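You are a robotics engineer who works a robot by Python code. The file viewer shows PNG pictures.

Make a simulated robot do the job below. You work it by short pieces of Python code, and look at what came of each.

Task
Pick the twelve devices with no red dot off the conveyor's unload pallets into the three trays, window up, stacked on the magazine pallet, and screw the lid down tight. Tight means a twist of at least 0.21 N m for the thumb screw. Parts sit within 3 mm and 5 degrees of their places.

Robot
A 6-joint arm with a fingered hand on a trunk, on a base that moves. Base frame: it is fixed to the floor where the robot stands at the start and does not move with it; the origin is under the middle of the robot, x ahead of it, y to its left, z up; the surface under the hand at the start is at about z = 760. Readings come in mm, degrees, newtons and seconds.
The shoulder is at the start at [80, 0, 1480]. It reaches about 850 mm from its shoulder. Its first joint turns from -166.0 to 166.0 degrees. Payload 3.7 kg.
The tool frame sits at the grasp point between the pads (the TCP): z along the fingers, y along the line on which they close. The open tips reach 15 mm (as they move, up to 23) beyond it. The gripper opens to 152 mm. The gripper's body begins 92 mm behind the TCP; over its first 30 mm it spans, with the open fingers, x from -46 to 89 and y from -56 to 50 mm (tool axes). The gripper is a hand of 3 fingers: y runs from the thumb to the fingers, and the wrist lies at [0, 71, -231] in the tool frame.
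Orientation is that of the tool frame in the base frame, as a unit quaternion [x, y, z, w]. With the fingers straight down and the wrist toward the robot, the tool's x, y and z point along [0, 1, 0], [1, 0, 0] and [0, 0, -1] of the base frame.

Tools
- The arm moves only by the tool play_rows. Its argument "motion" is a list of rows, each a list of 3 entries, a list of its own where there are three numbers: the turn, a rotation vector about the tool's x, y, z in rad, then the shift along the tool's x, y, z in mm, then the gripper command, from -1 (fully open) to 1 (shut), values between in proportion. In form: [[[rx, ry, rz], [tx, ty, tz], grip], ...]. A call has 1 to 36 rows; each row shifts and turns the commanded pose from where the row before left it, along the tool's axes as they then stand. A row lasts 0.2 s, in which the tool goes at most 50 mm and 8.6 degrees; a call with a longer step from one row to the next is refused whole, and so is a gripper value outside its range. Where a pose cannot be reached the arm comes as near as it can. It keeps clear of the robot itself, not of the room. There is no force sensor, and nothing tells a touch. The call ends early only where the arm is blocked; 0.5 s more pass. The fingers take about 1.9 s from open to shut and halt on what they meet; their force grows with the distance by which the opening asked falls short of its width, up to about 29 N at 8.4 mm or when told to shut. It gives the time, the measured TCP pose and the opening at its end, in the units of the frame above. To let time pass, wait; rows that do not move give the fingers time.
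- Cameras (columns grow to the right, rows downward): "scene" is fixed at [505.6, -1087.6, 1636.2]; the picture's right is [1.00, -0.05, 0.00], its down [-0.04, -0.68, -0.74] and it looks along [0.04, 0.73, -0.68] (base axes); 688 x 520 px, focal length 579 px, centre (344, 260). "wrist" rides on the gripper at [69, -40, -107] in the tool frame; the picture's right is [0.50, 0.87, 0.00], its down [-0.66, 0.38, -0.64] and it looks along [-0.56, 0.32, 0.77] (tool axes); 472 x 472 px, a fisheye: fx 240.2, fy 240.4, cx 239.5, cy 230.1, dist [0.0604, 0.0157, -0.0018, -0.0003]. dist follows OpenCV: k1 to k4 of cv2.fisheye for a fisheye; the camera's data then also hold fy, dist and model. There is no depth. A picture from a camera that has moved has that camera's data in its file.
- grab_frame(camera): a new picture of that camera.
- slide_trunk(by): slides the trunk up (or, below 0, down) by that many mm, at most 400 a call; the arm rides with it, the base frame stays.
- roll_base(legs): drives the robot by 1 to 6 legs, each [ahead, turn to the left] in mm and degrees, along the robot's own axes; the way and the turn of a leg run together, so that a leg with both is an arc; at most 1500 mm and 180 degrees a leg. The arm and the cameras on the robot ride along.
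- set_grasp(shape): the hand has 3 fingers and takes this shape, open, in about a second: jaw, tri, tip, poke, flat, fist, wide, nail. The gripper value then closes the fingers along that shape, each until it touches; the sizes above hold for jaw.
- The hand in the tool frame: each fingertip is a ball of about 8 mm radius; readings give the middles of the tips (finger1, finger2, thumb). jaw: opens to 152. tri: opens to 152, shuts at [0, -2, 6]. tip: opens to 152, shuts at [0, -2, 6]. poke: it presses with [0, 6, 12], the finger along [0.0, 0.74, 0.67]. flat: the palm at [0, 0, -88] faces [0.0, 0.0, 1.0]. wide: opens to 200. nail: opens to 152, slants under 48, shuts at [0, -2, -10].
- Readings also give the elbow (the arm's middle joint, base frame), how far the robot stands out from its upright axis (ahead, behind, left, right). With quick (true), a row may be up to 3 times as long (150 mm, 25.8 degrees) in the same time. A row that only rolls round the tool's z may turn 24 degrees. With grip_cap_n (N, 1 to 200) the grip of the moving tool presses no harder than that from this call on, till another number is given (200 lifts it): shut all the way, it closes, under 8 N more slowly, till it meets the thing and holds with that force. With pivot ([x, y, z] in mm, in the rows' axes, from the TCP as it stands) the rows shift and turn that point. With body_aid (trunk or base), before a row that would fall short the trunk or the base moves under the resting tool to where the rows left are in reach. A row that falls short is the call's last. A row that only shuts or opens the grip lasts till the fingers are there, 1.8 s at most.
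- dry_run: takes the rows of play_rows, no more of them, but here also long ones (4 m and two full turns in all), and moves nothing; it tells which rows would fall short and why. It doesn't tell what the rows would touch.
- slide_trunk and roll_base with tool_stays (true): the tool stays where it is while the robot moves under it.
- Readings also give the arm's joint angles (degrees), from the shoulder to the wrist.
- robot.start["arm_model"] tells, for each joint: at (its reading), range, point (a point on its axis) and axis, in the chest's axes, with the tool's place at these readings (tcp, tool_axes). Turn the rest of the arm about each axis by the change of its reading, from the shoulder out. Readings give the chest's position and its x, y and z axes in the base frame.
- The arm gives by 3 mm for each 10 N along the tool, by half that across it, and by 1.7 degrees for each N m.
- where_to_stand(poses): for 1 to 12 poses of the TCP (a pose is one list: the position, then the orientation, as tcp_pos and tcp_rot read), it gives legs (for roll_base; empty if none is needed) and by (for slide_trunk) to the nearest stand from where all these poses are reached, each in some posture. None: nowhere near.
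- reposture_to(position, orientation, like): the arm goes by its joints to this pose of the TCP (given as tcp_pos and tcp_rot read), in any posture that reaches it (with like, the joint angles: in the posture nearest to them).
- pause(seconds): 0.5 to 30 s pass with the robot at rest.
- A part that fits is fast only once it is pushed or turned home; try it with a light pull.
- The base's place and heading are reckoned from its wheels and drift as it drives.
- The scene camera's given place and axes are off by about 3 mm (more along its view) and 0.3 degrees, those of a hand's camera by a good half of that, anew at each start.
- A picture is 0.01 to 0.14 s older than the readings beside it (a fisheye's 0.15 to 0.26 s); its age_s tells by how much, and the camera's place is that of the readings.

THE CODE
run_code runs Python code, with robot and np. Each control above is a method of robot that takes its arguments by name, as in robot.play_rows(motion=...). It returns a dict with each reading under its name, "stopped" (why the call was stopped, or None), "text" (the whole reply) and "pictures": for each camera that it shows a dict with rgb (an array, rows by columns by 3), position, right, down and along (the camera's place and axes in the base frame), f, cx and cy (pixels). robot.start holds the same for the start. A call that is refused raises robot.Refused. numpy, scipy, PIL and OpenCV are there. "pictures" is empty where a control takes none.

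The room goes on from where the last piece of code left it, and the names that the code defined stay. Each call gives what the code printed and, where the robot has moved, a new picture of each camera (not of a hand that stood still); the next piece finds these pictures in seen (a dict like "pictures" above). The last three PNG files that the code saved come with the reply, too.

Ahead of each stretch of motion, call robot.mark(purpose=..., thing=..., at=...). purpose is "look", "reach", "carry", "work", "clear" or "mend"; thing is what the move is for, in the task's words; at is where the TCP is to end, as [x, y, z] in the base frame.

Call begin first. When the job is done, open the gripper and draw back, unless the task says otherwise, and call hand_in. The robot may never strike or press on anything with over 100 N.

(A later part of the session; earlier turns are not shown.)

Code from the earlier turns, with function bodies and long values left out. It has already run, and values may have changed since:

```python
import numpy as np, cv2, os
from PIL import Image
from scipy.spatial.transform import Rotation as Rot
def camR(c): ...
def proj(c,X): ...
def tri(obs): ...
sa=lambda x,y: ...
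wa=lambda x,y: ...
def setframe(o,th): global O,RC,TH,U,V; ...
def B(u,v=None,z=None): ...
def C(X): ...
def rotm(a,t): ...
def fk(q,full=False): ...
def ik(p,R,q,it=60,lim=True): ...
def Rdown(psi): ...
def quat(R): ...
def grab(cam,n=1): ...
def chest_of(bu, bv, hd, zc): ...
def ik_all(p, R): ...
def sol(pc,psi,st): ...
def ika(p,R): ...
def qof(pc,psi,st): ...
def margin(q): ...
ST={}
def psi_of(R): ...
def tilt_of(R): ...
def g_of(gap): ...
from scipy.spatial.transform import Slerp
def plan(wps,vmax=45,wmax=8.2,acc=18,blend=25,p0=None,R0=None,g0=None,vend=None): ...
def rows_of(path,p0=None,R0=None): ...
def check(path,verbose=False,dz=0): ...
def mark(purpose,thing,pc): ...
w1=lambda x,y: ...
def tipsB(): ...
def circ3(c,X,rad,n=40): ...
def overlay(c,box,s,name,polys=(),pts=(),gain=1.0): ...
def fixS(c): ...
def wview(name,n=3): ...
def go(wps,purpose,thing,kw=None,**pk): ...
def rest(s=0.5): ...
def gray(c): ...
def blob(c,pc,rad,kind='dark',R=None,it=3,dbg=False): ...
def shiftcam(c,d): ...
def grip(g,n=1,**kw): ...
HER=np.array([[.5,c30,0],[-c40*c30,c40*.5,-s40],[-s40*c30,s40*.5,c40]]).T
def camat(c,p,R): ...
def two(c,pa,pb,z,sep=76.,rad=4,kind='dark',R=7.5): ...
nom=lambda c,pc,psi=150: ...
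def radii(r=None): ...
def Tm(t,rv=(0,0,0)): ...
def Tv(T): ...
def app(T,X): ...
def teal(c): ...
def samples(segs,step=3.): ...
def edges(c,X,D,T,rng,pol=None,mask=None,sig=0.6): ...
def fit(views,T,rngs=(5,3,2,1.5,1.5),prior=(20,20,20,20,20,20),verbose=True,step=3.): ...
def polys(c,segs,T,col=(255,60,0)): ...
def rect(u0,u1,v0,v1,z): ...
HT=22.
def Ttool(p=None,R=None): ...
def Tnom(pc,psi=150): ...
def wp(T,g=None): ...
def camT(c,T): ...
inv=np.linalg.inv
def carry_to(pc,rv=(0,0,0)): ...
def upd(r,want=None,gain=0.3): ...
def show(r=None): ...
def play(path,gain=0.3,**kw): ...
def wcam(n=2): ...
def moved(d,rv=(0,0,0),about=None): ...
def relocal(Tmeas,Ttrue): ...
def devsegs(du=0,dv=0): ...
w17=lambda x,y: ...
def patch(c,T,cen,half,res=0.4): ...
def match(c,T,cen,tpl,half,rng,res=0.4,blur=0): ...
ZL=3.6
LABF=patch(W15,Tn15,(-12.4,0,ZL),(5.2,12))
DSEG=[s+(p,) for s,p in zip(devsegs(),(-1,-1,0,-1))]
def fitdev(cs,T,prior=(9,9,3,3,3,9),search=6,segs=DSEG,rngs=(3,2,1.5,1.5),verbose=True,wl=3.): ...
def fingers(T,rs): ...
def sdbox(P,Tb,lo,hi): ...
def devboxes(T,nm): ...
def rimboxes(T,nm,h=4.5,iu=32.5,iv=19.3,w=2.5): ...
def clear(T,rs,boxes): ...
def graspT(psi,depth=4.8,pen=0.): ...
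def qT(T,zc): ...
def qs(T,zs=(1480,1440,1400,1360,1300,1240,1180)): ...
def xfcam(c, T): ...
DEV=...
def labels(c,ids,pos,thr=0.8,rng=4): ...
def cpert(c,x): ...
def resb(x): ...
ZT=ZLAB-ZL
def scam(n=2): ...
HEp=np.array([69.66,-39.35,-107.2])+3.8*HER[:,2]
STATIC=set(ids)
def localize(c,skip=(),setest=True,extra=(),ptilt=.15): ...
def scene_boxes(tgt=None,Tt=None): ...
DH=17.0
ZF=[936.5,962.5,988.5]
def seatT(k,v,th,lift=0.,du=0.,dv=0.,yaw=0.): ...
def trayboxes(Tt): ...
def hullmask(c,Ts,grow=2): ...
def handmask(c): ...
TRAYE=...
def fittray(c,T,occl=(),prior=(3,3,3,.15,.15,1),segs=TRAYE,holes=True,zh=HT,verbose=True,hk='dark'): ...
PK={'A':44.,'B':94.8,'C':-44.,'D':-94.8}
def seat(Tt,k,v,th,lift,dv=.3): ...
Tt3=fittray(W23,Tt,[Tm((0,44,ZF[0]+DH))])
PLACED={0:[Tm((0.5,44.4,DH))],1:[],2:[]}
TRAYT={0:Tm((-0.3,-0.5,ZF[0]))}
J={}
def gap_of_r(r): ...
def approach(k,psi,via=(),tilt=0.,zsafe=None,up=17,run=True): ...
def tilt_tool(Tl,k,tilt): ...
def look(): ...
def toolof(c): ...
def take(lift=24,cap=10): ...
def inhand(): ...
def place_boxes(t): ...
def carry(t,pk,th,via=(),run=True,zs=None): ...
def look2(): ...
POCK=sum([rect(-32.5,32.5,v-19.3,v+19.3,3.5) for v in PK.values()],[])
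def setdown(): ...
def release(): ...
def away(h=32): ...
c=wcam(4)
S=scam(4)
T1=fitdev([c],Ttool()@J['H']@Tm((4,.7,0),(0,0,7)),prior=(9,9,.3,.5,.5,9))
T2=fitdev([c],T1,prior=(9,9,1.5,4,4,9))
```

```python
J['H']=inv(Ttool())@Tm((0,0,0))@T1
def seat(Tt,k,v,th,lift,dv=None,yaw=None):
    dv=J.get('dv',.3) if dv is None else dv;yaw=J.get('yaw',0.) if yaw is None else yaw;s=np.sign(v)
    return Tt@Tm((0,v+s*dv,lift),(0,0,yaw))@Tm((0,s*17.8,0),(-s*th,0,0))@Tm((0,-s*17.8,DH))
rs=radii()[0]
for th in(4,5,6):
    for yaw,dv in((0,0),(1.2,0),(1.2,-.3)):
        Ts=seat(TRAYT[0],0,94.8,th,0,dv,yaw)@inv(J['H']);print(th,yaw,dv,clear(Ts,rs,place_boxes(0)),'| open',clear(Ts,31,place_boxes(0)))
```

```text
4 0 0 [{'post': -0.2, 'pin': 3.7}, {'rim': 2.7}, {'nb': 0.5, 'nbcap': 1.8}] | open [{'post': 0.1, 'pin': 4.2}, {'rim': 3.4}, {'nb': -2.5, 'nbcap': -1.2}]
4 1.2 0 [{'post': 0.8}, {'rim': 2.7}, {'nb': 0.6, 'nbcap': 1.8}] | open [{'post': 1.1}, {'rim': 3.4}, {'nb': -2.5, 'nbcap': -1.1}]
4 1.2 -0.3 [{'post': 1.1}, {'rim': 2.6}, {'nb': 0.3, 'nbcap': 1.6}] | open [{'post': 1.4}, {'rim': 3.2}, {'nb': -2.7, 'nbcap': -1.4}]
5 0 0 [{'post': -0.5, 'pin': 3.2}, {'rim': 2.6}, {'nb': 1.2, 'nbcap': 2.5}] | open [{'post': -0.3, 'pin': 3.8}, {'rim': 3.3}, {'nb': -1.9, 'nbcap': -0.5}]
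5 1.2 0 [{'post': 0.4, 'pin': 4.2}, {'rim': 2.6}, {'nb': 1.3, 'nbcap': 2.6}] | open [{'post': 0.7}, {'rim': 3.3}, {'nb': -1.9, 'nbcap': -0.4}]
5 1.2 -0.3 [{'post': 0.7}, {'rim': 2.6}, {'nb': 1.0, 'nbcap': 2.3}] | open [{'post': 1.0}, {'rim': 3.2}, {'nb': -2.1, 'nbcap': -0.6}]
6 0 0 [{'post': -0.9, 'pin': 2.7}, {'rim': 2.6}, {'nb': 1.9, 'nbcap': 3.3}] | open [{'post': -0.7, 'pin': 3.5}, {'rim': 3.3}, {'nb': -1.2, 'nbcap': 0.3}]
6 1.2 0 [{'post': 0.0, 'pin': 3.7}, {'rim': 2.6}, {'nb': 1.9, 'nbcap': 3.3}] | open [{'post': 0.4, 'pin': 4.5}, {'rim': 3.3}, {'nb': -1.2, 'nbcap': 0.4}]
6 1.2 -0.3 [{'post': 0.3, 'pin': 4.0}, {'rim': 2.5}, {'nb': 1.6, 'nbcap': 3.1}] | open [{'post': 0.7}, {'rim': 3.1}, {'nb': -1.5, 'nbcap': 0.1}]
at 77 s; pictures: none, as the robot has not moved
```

```python
J.update(dv=-.1,yaw=1.2)
carry(0,'B',5.5)
print(Tv(graspT(120,0)[0]@J['H']))
```

```text
at seat [{'post': 0.3, 'pin': 4.1}, {'rim': 2.6}, {'nb': 1.5, 'nbcap': 2.9}] open [{'post': 0.7}, {'rim': 3.3}, {'nb': -1.8, 'nbcap': -0.3}]
margins [27, 24, 19, 15, 10, 5, 5, 7, 7]
t 79.7  tcp [-13.82  97.05 963.5 ] est [-14.29  94.16 966.54] psi 123.7 tilt [ 0.53 -5.88] gap 41.1 r [25.3 28.  26.5] tz [5.6 4.9 5.3] chest 1479.8
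  err [ 0.47  2.88 -3.04]
t 80.2  tcp [-13.69  96.99 963.4 ] est [-14.29  94.16 966.54] psi 123.7 tilt [ 0.53 -5.88] gap 40.9 r [25.3 28.  26.5] tz [5.6 4.9 5.3] chest 1479.8
  n 28 med 0.57 {0: -1.0, 1: -0.6, 2: 0.3, 3: -0.1} labels 2
  tray n 119 med 0.22 {1: 0.2, 2: 0.5, 3: 0.1, 4: 0.3, 5: -0.2, 6: -0.1, 7: -0.7} holes [array([ 0.1, -0.3]), array([ 0.9, -0.4])] -> [ -0.78  -1.11 936.39   0.06   0.04   0.13]
  change in hand [-0.34 -0.57  0.29  0.14 -0.   -0.28] 
  device in tray [ 0.31 96.5  26.97 -5.42 -0.11  0.8 ] seat [-0.04 96.41 18.63 -5.5  -0.06  1.2 ]
[ 4.45  0.6   2.95  0.2   0.38 -2.81]
at 80 s; pictures: scene, wrist, c.png
```

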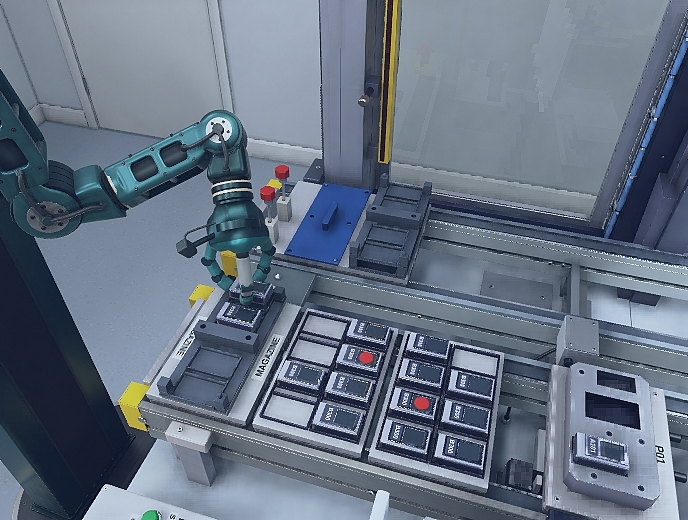

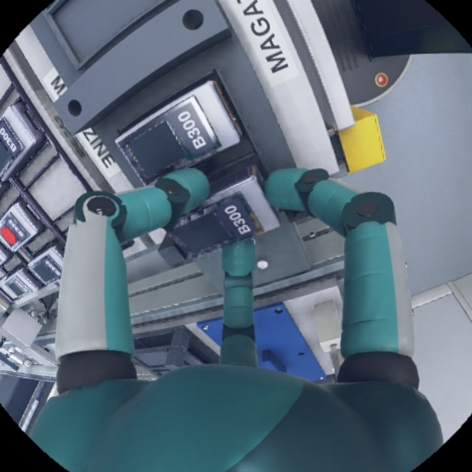

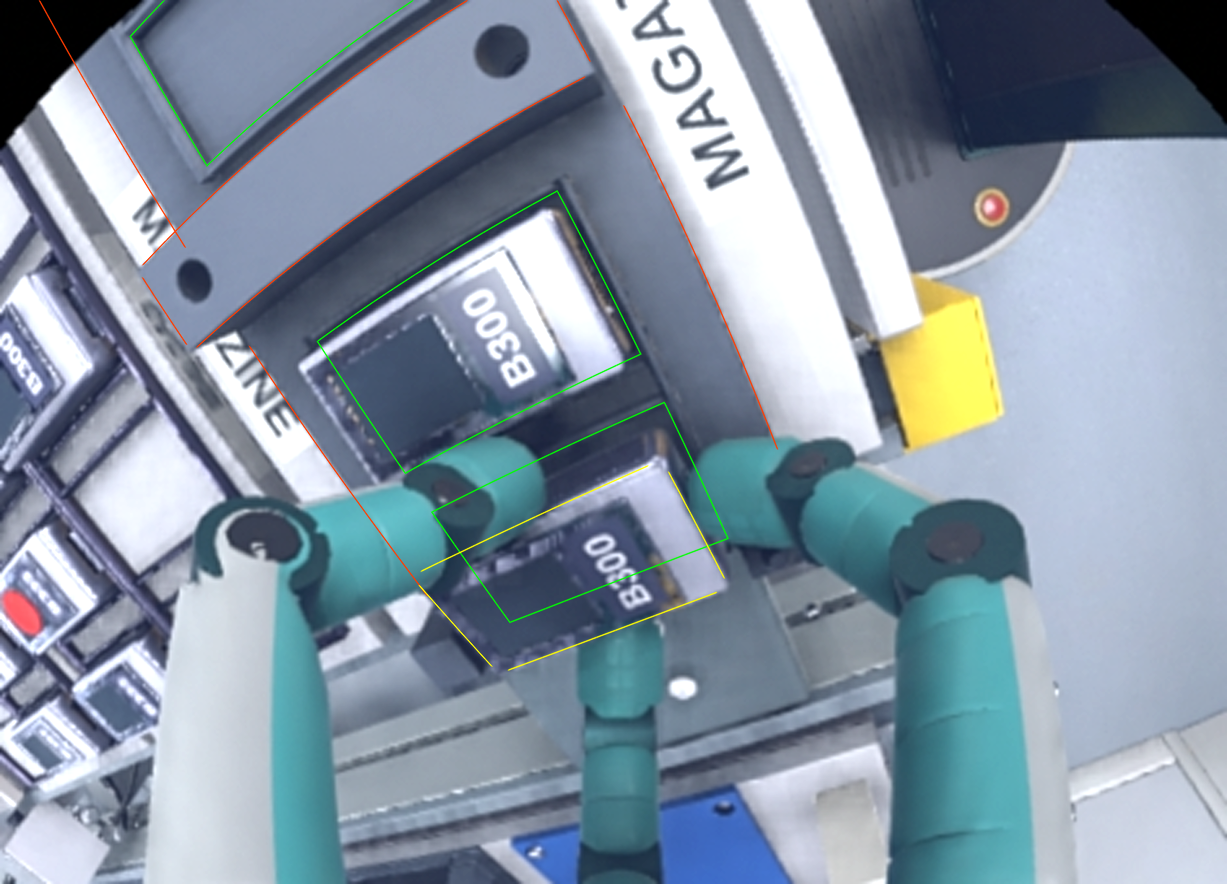

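```python
setdown()
```

```text
margins [8, 8, 9, 9, 9]
t 81.7  tcp [-13.8   96.41 956.3 ] est [-14.62  93.99 958.21] psi 124.4 tilt [ 0.72 -5.67] gap 40.8 r [25.3 28.  27.1] tz [5.6 4.9 5.8] chest 1479.8
  err [ 0.82  2.43 -1.91]
  n 28 med 0.49 {0: -1.0, 1: -0.5, 2: 0.1, 3: -0.0} labels 2
  tray n 112 med 0.14 {1: 0.0, 2: 0.2, 3: 0.1, 4: 0.1, 5: -0.1, 6: -0.3, 7: -0.8} holes [array([ 1.1, -0.8])] -> [ -1.47  -1.26 935.72   0.01   0.06   0.12]
  change in hand [ 0.03 -0.32  0.12  0.18  0.03  0.15] 
  device in tray [ 0.67 96.24 19.55 -5.26 -0.04  1.35] seat [-0.04 96.41 18.63 -5.5  -0.06  1.2 ]
  off seat [ 0.7  -0.17  0.92  0.24  0.02  0.15]
at 82 s; pictures: scene, wrist, c.png
```

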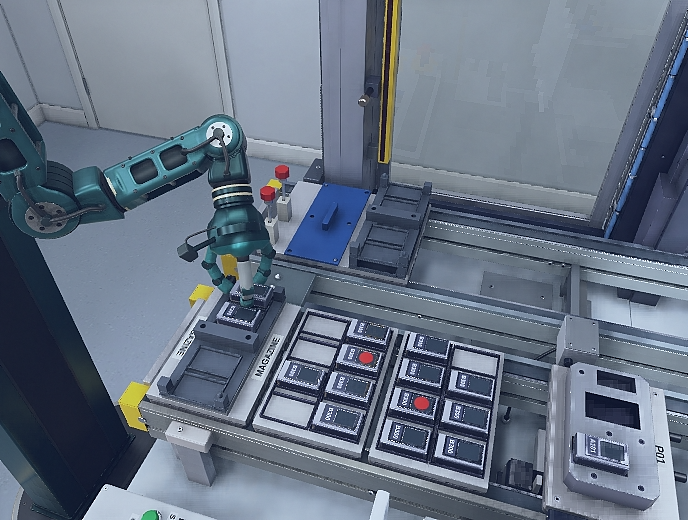

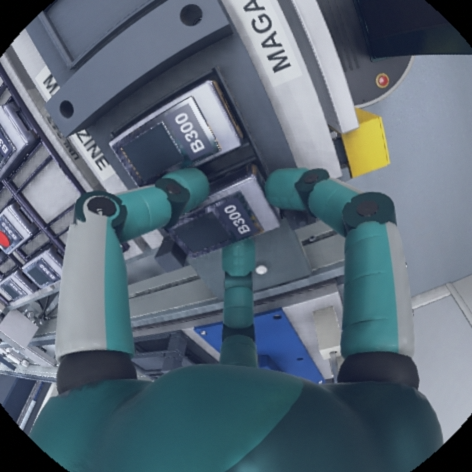

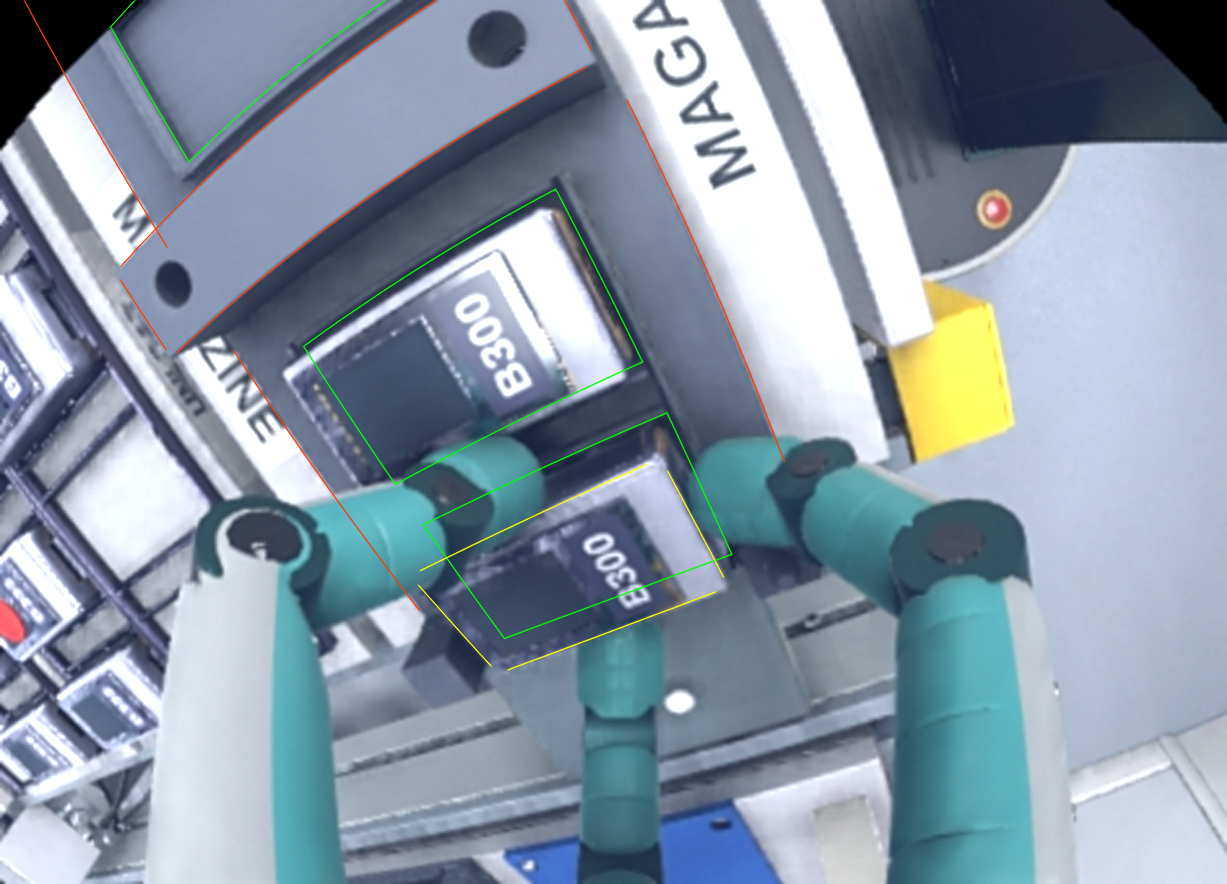

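```python
def seats(t,cs=None,name='c.png'):
    S=scam(4);Tt=TRAYT[t]
    for T in PLACED[t]:
        Tw=Tt@T;px,s_,d=match(S,Tw,(-12.4,0,ZL),LABF,(5.2,12),5,blur=0.8);msg='  pocket %6.1f scene score %.2f off %s'%(T[1,3],s_,d[:2])
        for c in (cs or []):
            L=app(Tw,(-12.4,0,ZL));p=proj(c,B(L))
            if 10<p[0]<462 and 10<p[1]<360:
                pw,sw,dw=match(c,Tw,(-12.4,0,ZL),LABF,(5.2,12),5,blur=0.5)
                if sw>.8 and s_>.7:
                    X,e=tri([(S,*px),(c,*pw)]);msg+=' | wrist %s both %s'%(dw[:2],C(X)-L)
        print(msg)
    overlay(S,(140,255,310,430),6.5,name,sum([polys(S,DSEG,Tt@T,(255,255,0)) for T in PLACED[t]],[]),gain=1.3)
release()
approach((0,1),118,via=away(34),zsafe=990)
seats(0,[J['c']])
```

```text
t 83.0  tcp [-14.03  96.44 955.8 ] est [-14.62  93.99 958.21] psi 124.3 tilt [ 0.67 -5.83] gap 48.1 r [29.3 29.3 30. ] tz [4.8 3.7 5.3] chest 1479.8
margins [7, 6, 9, 13, 17, 20, 24, 27, 27]
t 85.2  tcp [124.18 -22.78 957.2 ] est [122.45 -26.6  959.1 ] psi 118.3 tilt [-0.01 -0.26] gap 48.1 r [31.1 30.2 31.8] tz [6.3 5.5 5.5] chest 1479.8
  err [ 1.74  3.82 -1.9 ]
t 85.7  tcp [124.28 -22.75 957.4 ] est [122.45 -26.6  959.1 ] psi 118.3 tilt [ 0.09 -0.21] gap 48.1 r [31.1 30.2 31.8] tz [6.3 5.5 5.5] chest 1479.8
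  loc [(0, 1), (1, 1), (1, 2), (2, 0), (2, 2), (2, 3)] corr [ 2.02  1.68 -0.18 -0.08 -0.04 -0.08] sd [0.19 0.26 0.36] res 0.12 | tool [124.62 -25.11 958.86] reading-tool [-0.34  2.37 -1.46]
  n 37 med 0.37 {0: -0.2, 1: -1.3, 2: 0.1, 3: -0.2} labels 2
  device [131.66 -27.43 939.5   -0.    -0.    -0.37] map [131.65 -27.12]
  depth -4 dv 0.0 [{'dev': 2.5}, {'dev': 2.3}, {'dev': 2.3}]
  depth 0 dv 0.0 [{'dev': 1.7}, {'dev': 1.5}, {'dev': 1.5}]
  depth 3.4 dv 0.0 [{'dev': 1.7, 'rim': 2.7}, {'dev': 1.5, 'rim': 2.3}, {'dev': 1.5, 'rim': 2.8}]
  pocket   44.4 scene score 0.92 off [ 0.71 -0.94]
  pocket   94.8 scene score 0.90 off [1.06 1.13] | wrist [1.06 1.29] both [1.2  1.01 0.16]
at 86 s; pictures: scene, wrist, a.png, c.png
```

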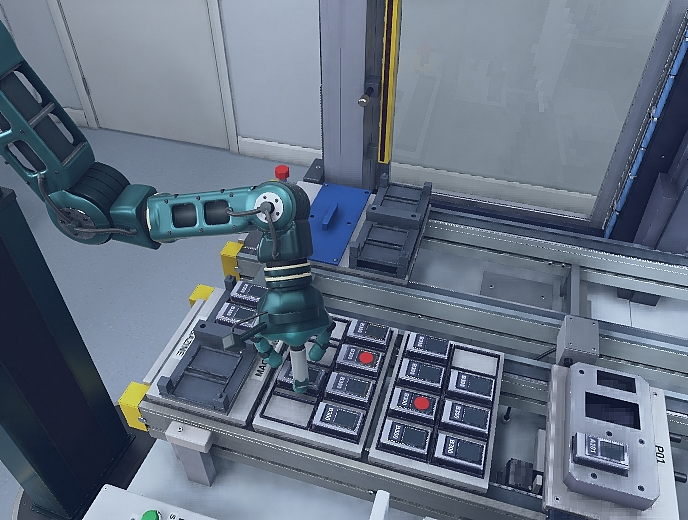

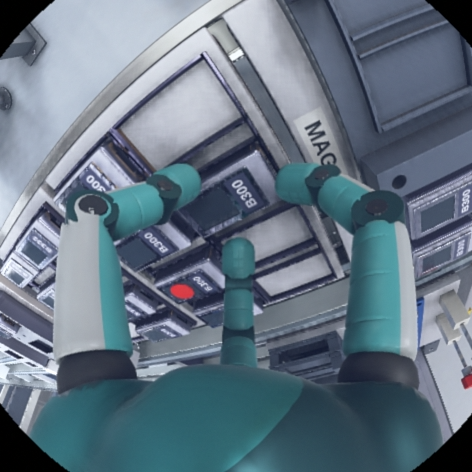

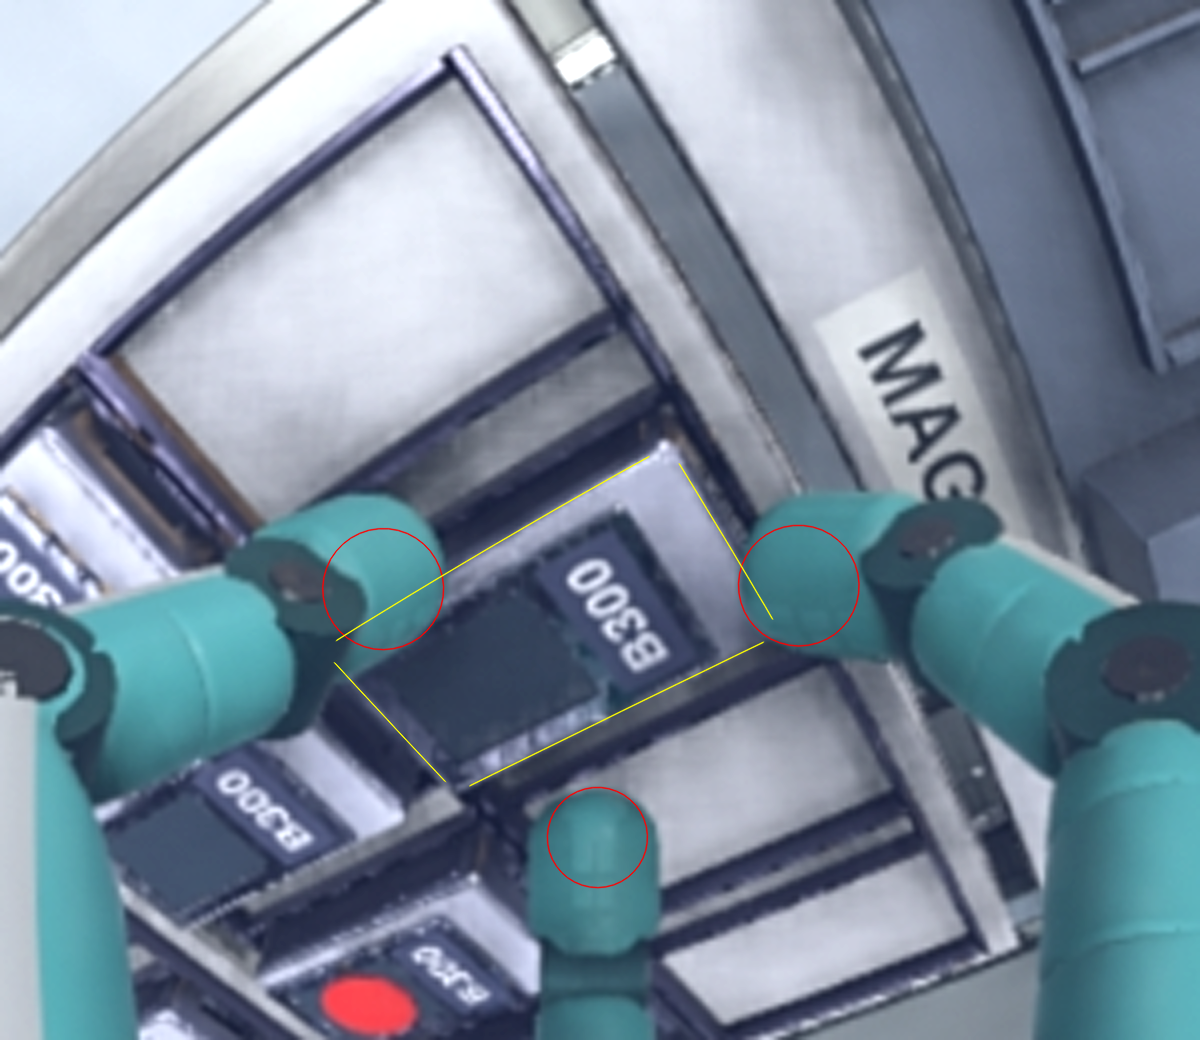

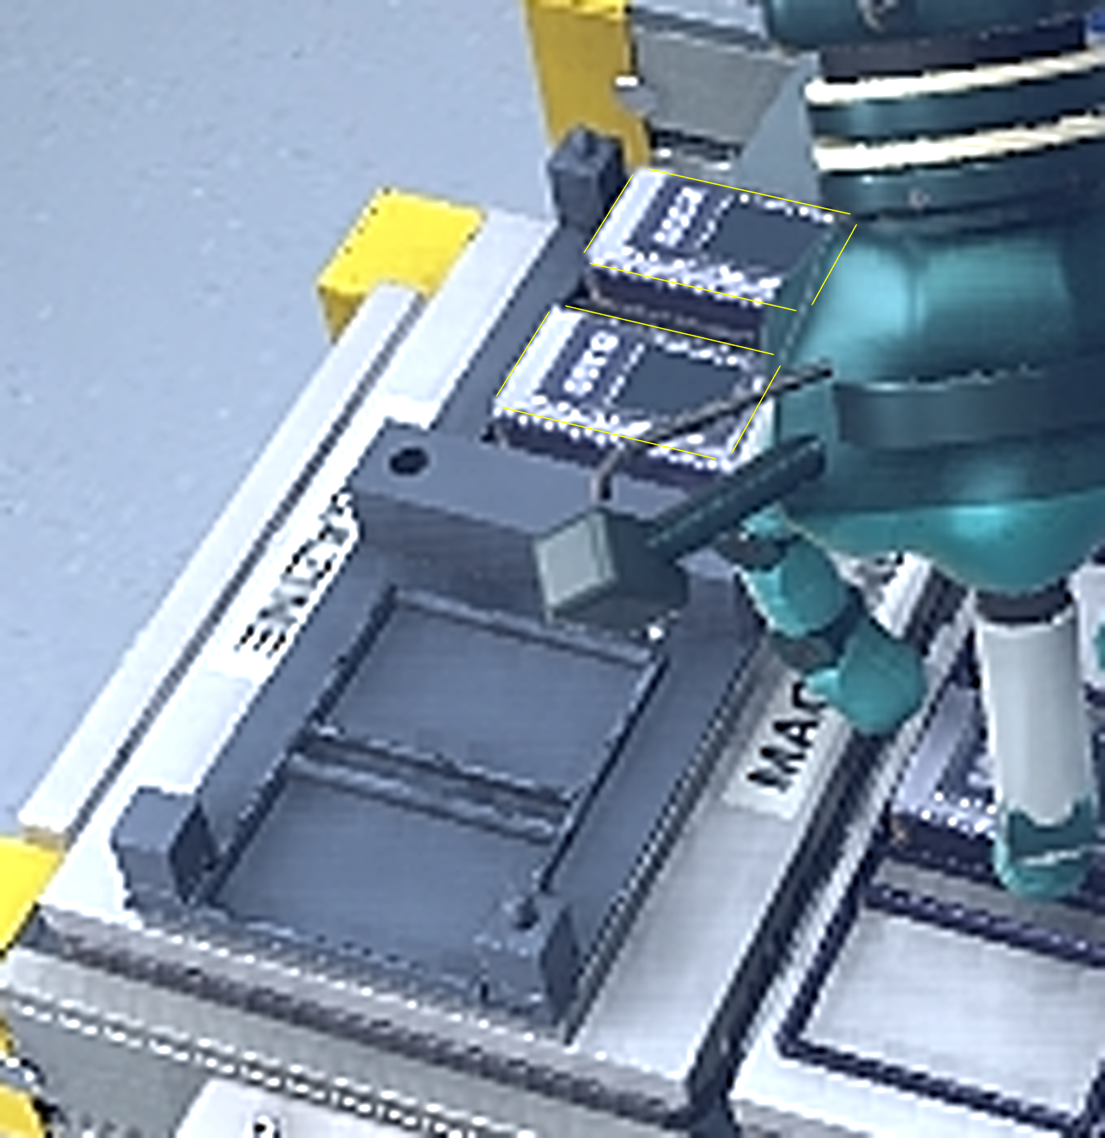

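```python
take(lift=22)
J.update(dv=.3,yaw=0.)
carry(0,'C',8)
```

```text
margins [28, 29, 30, 30, 30]
t 87.2  tcp [121.05 -23.82 942.1 ] est [122.45 -26.88 942.1 ] psi 118.3 tilt [ 0.14 -0.31] gap 46.7 r [31.1 30.2 30.7] tz [6.3 5.5 7. ] chest 1479.8
  err [-1.4   3.06 -0.  ]
t 88.1  tcp [120.78 -24.55 941.9 ] est [122.45 -26.88 942.1 ] psi 118.3 tilt [-0.01 -0.26] gap 41.4 r [28.1 29.1 26.9] tz [5.1 5.7 4.4] chest 1480.7
  loc [(1, 1), (1, 2), (2, 0), (2, 3)] corr [-0.65 -0.15  0.2   0.01 -0.12  0.22] sd [0.23 0.3  0.35] res 0.05 | tool [121.77 -26.85 942.4 ] reading-tool [-0.99  2.3  -0.5 ]
  n 33 med 0.38 {0: -0.4, 1: -1.1, 2: 0.0, 3: 0.0} labels 2
  hand high by 0.3 in hand [ 1.08  1.53  3.09 -0.01  0.12  0.11]
margins [30, 29, 28, 27]
t 89.3  tcp [120.74 -24.14 961.  ] est [122.45 -26.88 964.1 ] psi 118.1 tilt [ 0.09 -0.21] gap 40.7 r [27.  28.3 26.4] tz [5.2 6.2 5.7] chest 1479.1
  err [-1.71  2.74 -3.1 ]
  n 24 med 0.33 {0: -0.3, 1: -0.5, 2: 0.2, 3: 0.1} labels 2
  change in hand [ 1.86  0.12  0.04 -0.03 -0.11  0.07]
  at seat [{}, {'bar': 2.6}, {'rim': 1.6}] open [{}, {'bar': 0.9}, {'floor': 4.3, 'rim': 0.8}]
margins [25, 23, 20, 19, 18, 18, 21, 23, 24]
t 91.6  tcp [-12.56 -47.65 964.2 ] est [-12.45 -48.82 966.5 ] psi 118.3 tilt [0.04 7.78] gap 41.0 r [27.  27.4 26.4] tz [5.2 4.8 5.7] chest 1479.3
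  err [-0.11  1.17 -2.3 ]
t 92.1  tcp [-12.46 -47.61 964.2 ] est [-12.45 -48.82 966.5 ] psi 118.3 tilt [0.04 7.78] gap 41.0 r [27.  27.4 26.4] tz [5.2 4.8 5.7] chest 1479.3
  n 21 med 0.23 {0: -0.5, 2: -0.0, 3: -0.6} labels 2
  tray n 72 med 0.13 {0: 0.0, 1: 0.1, 3: -0.8, 4: 0.0, 5: -0.4, 6: -0.9, 7: 0.0} holes [] -> [  0.43  -0.07 937.22  -0.     0.01  -0.32]
  change in hand [-0.03 -0.53  0.22  0.08 -0.01 -1.01] 
  device in tray [ -0.49 -47.83  26.74   8.08   0.08  -0.69] seat [  0.   -46.84  19.31   8.     0.     0.  ]
at 92 s; pictures: scene, wrist, b.png, c.png
```

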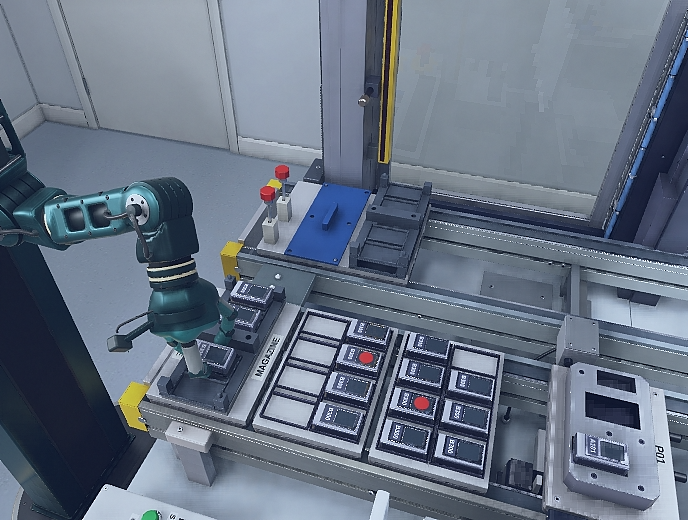

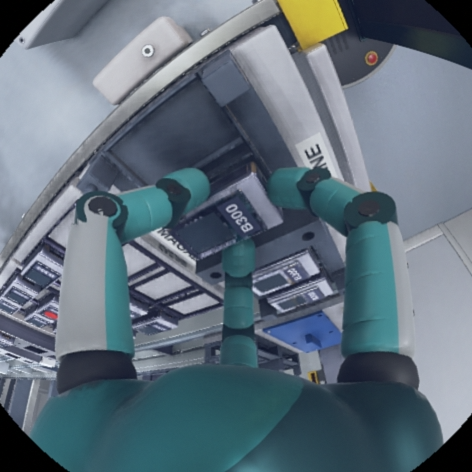

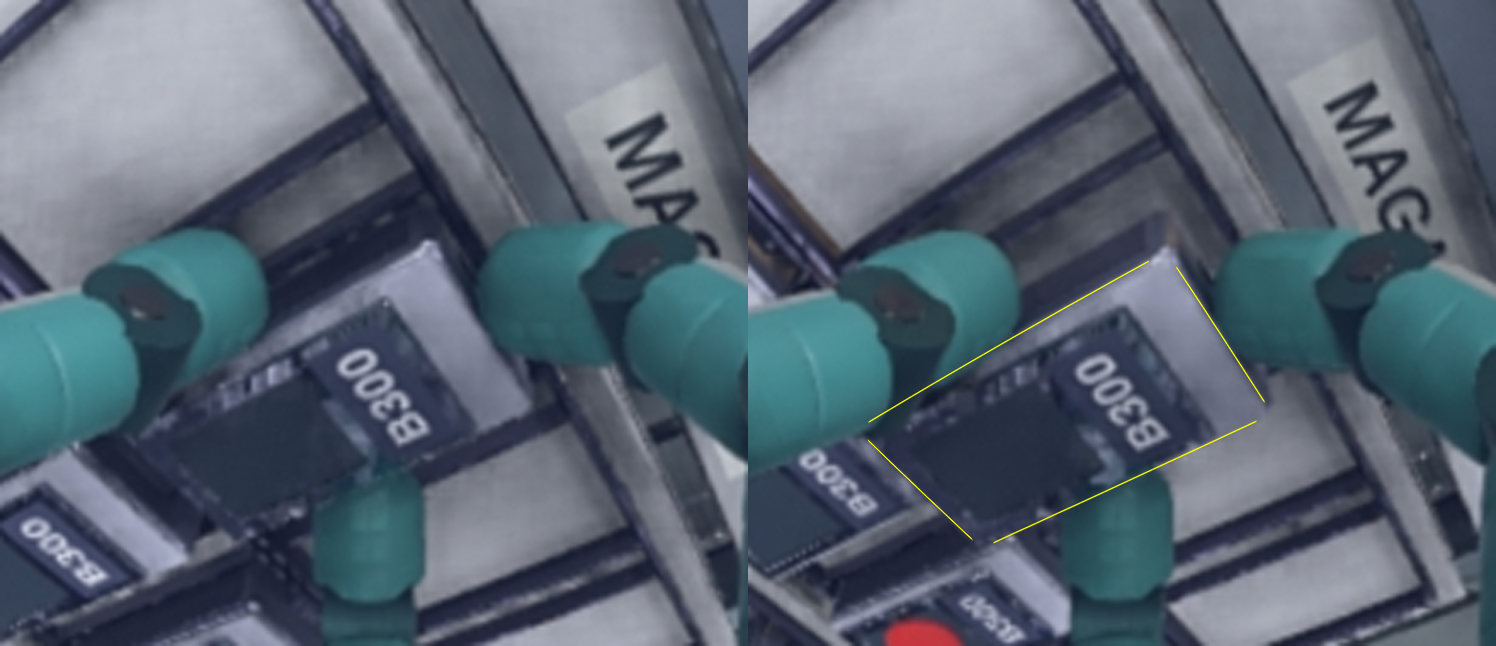

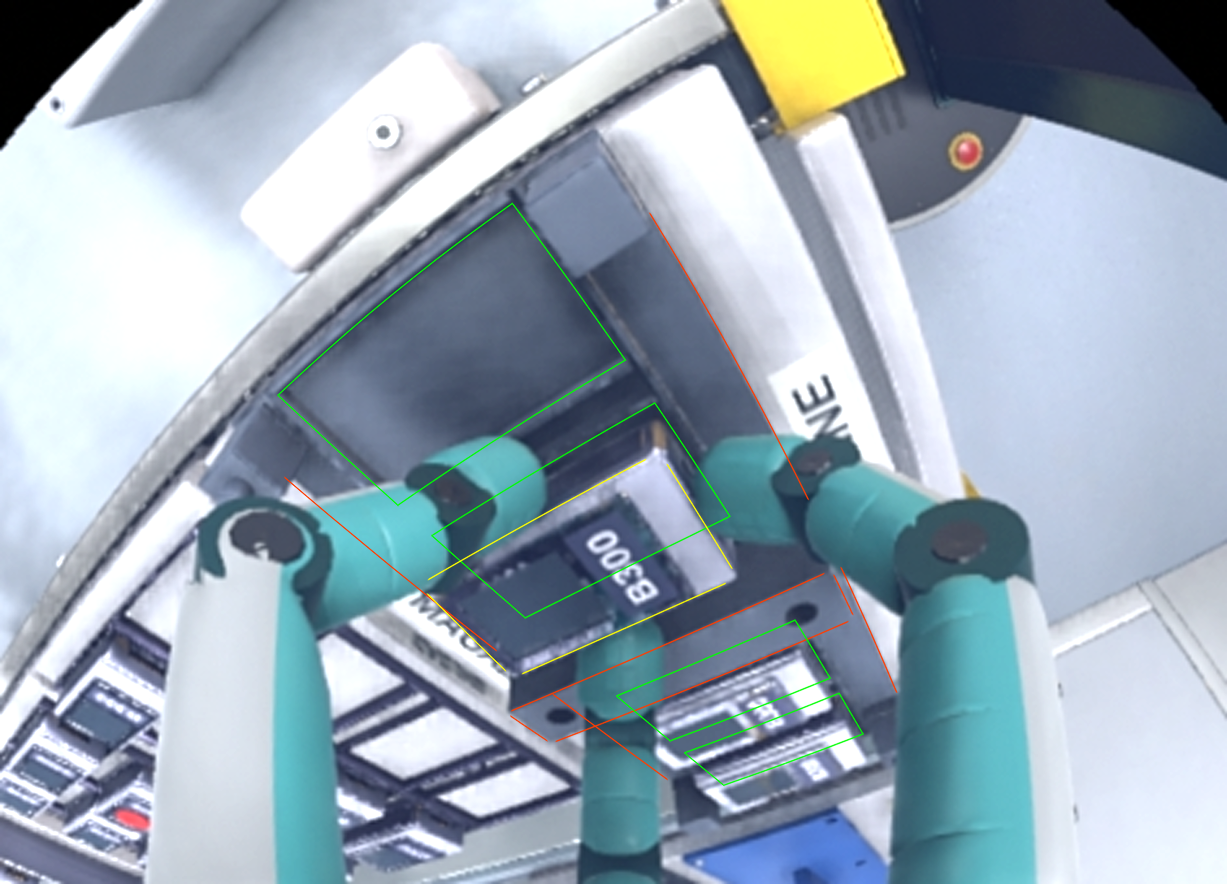

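```python
POSTS=[((a*51,b*101,HT),(a*39,b*101,HT)) for a in(-1,1) for b in(-1,)]+[((-37.7,-113,HT),(-37.7,-103,HT)),((-51.7,-113,HT),(-51.7,-103,HT)),((-50,-115,HT),(-40,-115,HT))]
TRAYE=TRAYE[:8]+POSTS
def handmask(c):
    m=np.zeros(c['rgb'].shape[:2],np.uint8);t=teal(c)
    cv2.fillPoly(m,[np.array([(68,188),(125,188),(137,240),(140,372),(338,372),(340,240),(345,188),(402,188),(420,372),(420,472),(45,472),(48,372)],np.int32)],1)
    t=cv2.morphologyEx(t.astype(np.uint8),cv2.MORPH_CLOSE,np.ones((13,13),np.uint8))>0
    yy,xx=np.mgrid[:472,:472];return (m>0)|t|(np.hypot(xx-239.5,yy-230)>262)|(yy>362)
look2()
def scene_check():
    S=scam(3);Tw=TRAYT[J['t']]@J['rel'];px,s_,d=match(S,Tw,(-12.4,0,ZL),LABF,(5.2,12),5,blur=0.8);print('  scene check',s_,d)
scene_check()
```

```text
n 21 med 0.26 {0: -0.5, 2: 0.0, 3: -0.6} labels 2
  tray n 71 med 0.13 {0: 0.0, 1: 0.1, 3: -0.8, 4: -0.0, 5: -0.3, 6: -0.9, 7: 0.0} holes [] -> [  0.45  -0.11 937.24  -0.     0.01  -0.34]
  change in hand [-0.07 -0.12  0.17  0.06  0.11  0.02] 
  device in tray [ -0.57 -47.93  26.87   8.14   0.18  -0.65] seat [  0.   -46.84  19.31   8.     0.     0.  ]
  scene check 0.7664898 [-0.58  0.67  0.  ]
at 92 s; pictures: c.png
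```

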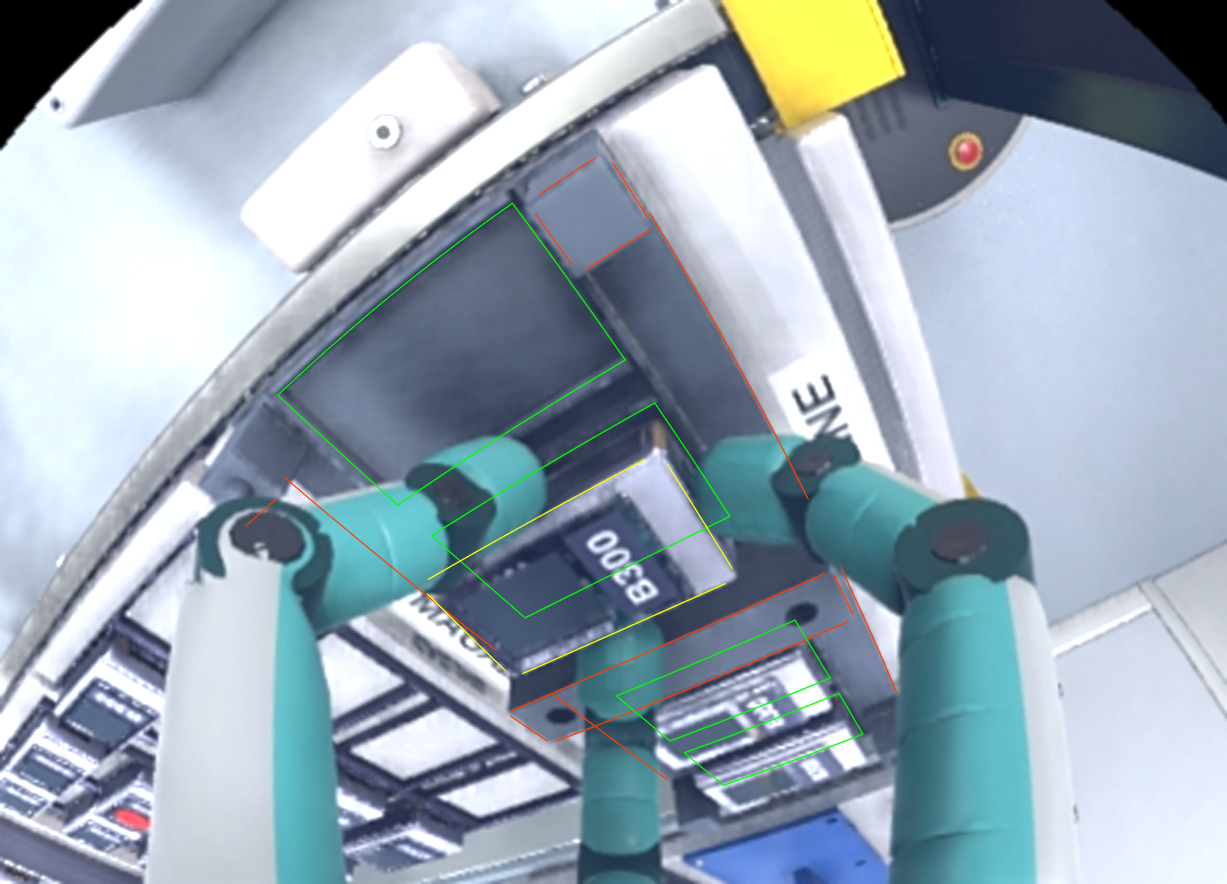

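```python
d_=list(fittray.__defaults__);d_[2]=TRAYE;fittray.__defaults__=tuple(d_)
look2()
setdown();scene_check()
```

```text
n 21 med 0.13 {0: -0.4, 2: 0.0, 3: -0.5} labels 2
  tray n 84 med 0.13 {0: 0.0, 1: 0.1, 2: 1.3, 3: -0.2, 4: -0.0, 5: -0.3, 6: -0.9, 7: -0.3, 8: -0.2, 11: -0.8, 12: 0.5} holes [] -> [  0.48   0.37 936.84   0.01   0.02  -0.33]
  change in hand [-0.06 -0.08  0.14  0.02  0.1  -0.01] 
  device in tray [ -0.67 -48.5   27.4    8.15   0.27  -0.66] seat [  0.   -46.84  19.31   8.     0.     0.  ]
margins [24, 25, 25, 26, 26, 26]
t 93.8  tcp [-12.37 -46.41 957.6 ] est [-11.78 -47.29 958.35] psi 118.9 tilt [0.61 7.8 ] gap 40.6 r [27.  27.4 26. ] tz [5.2 4.8 6.6] chest 1479.3
  err [-0.59  0.88 -0.75]
  n 22 med 0.26 {0: -0.4, 1: -1.4, 2: 0.1, 3: -0.6} labels 2
  tray n 81 med 0.12 {0: 0.0, 1: 0.1, 2: 1.1, 3: -0.1, 4: 0.0, 5: -0.2, 6: -0.6, 7: -0.0, 8: -0.0, 11: -0.8, 12: 0.2} holes [array([ 0.3, -0. ])] -> [  0.14   0.45 935.5    0.01   0.29  -0.16]
  change in hand [-0.23 -0.02  0.13 -0.02  0.06  0.15] 
  device in tray [ -0.13 -46.95  20.78   7.98  -0.23   0.01] seat [  0.   -46.84  19.31   8.     0.     0.  ]
  off seat [-0.13 -0.11  1.47 -0.02 -0.23  0.01]
  scene check 0.7399318 [0.3 0.3 0. ]
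at 94 s; pictures: scene, wrist, c.png
```

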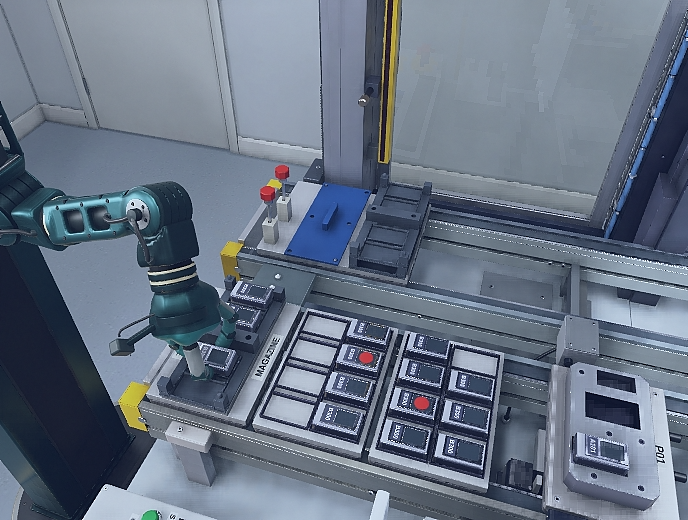

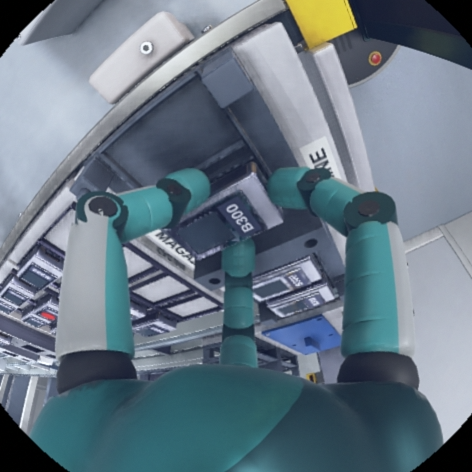

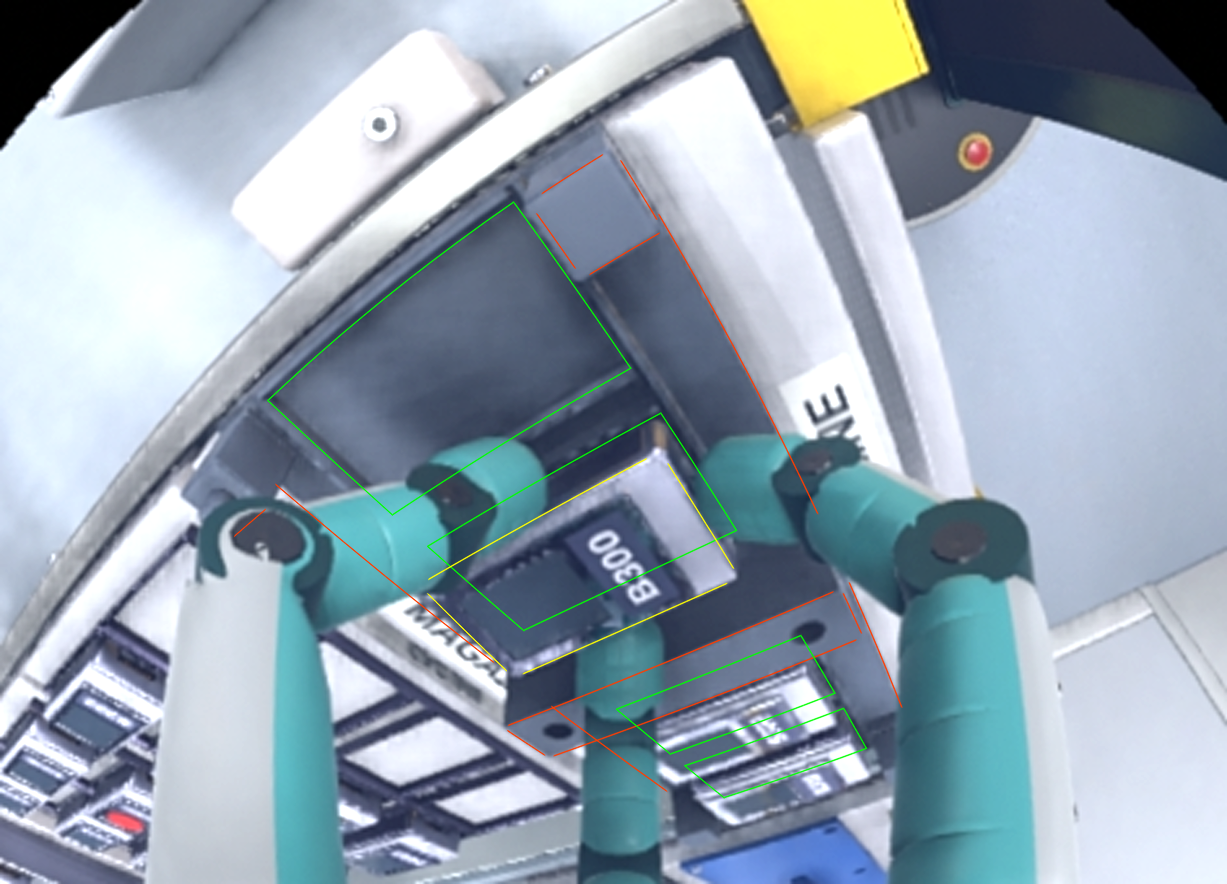

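```python
release()
approach((1,0),110,via=away(34),zsafe=985)
seats(0,[J['c']])
```

```text
t 95.1  tcp [-13.11 -44.97 958.  ] est [-11.78 -47.29 958.35] psi 118.8 tilt [0.57 7.91] gap 44.7 r [29.  30.9 27.2] tz [6.3 4.8 5.3] chest 1479.3
margins [23, 20, 19, 20, 22, 24, 27, 31, 33, 34]
t 97.6  tcp [196.18 -75.86 955.9 ] est [195.63 -78.42 959.1 ] psi 110.1 tilt [ 0.01 -0.36] gap 49.2 r [31.8 31.8 32.9] tz [6.2 5.4 6.4] chest 1479.7
  err [ 0.54  2.56 -3.2 ]
t 98.1  tcp [196.12 -75.99 956.3 ] est [195.63 -78.42 959.1 ] psi 110.1 tilt [ 0.12 -0.32] gap 49.2 r [31.8 31.8 32.9] tz [6.2 5.4 6.4] chest 1479.7
  loc [(1, 0), (1, 1), (1, 2), (2, 0), (2, 1), (2, 3), (3, 1), (3, 2)] corr [-0.44  0.74 -0.49 -0.11 -0.14 -0.08] sd [0.16 0.19 0.27] res 0.18 | tool [195.54 -77.96 958.62] reading-tool [ 0.58  1.97 -2.32]
  n 34 med 0.13 {0: 0.0, 1: -1.2, 2: 0.0, 3: -0.5} labels 2
  device [204.8  -81.04 939.5   -0.    -0.    -0.18] map [204.84 -81.05]
  depth -4 dv 0.0 [{'dev': 2.5}, {'dev': 2.1, '(1, 1)': 2.0, '(1, 1)cap': 3.2}, {'dev': 2.4}]
  depth 0 dv -0.1 [{'dev': 1.7}, {'dev': 1.2, '(1, 1)': 0.2, '(1, 1)cap': 1.5}, {'dev': 1.7}]
  depth 3.4 dv -1.9 [{'rim': 2.7, 'dev': 1.7}, {'rim': 1.7, 'dev': -0.6, 'devcap': 3.2, '(1, 1)': 0.2, '(1, 1)cap': 1.4}, {'rim': 3.8, 'dev': 3.5}]
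  pocket   44.4 scene score 0.93 off [ 0.85 -1.18]
  pocket   94.8 scene score 0.88 off [1.14 0.62]
  pocket  -44.0 scene score 0.93 off [ 0.45 -0.68]
at 98 s; pictures: scene, wrist, a.png, c.png
```

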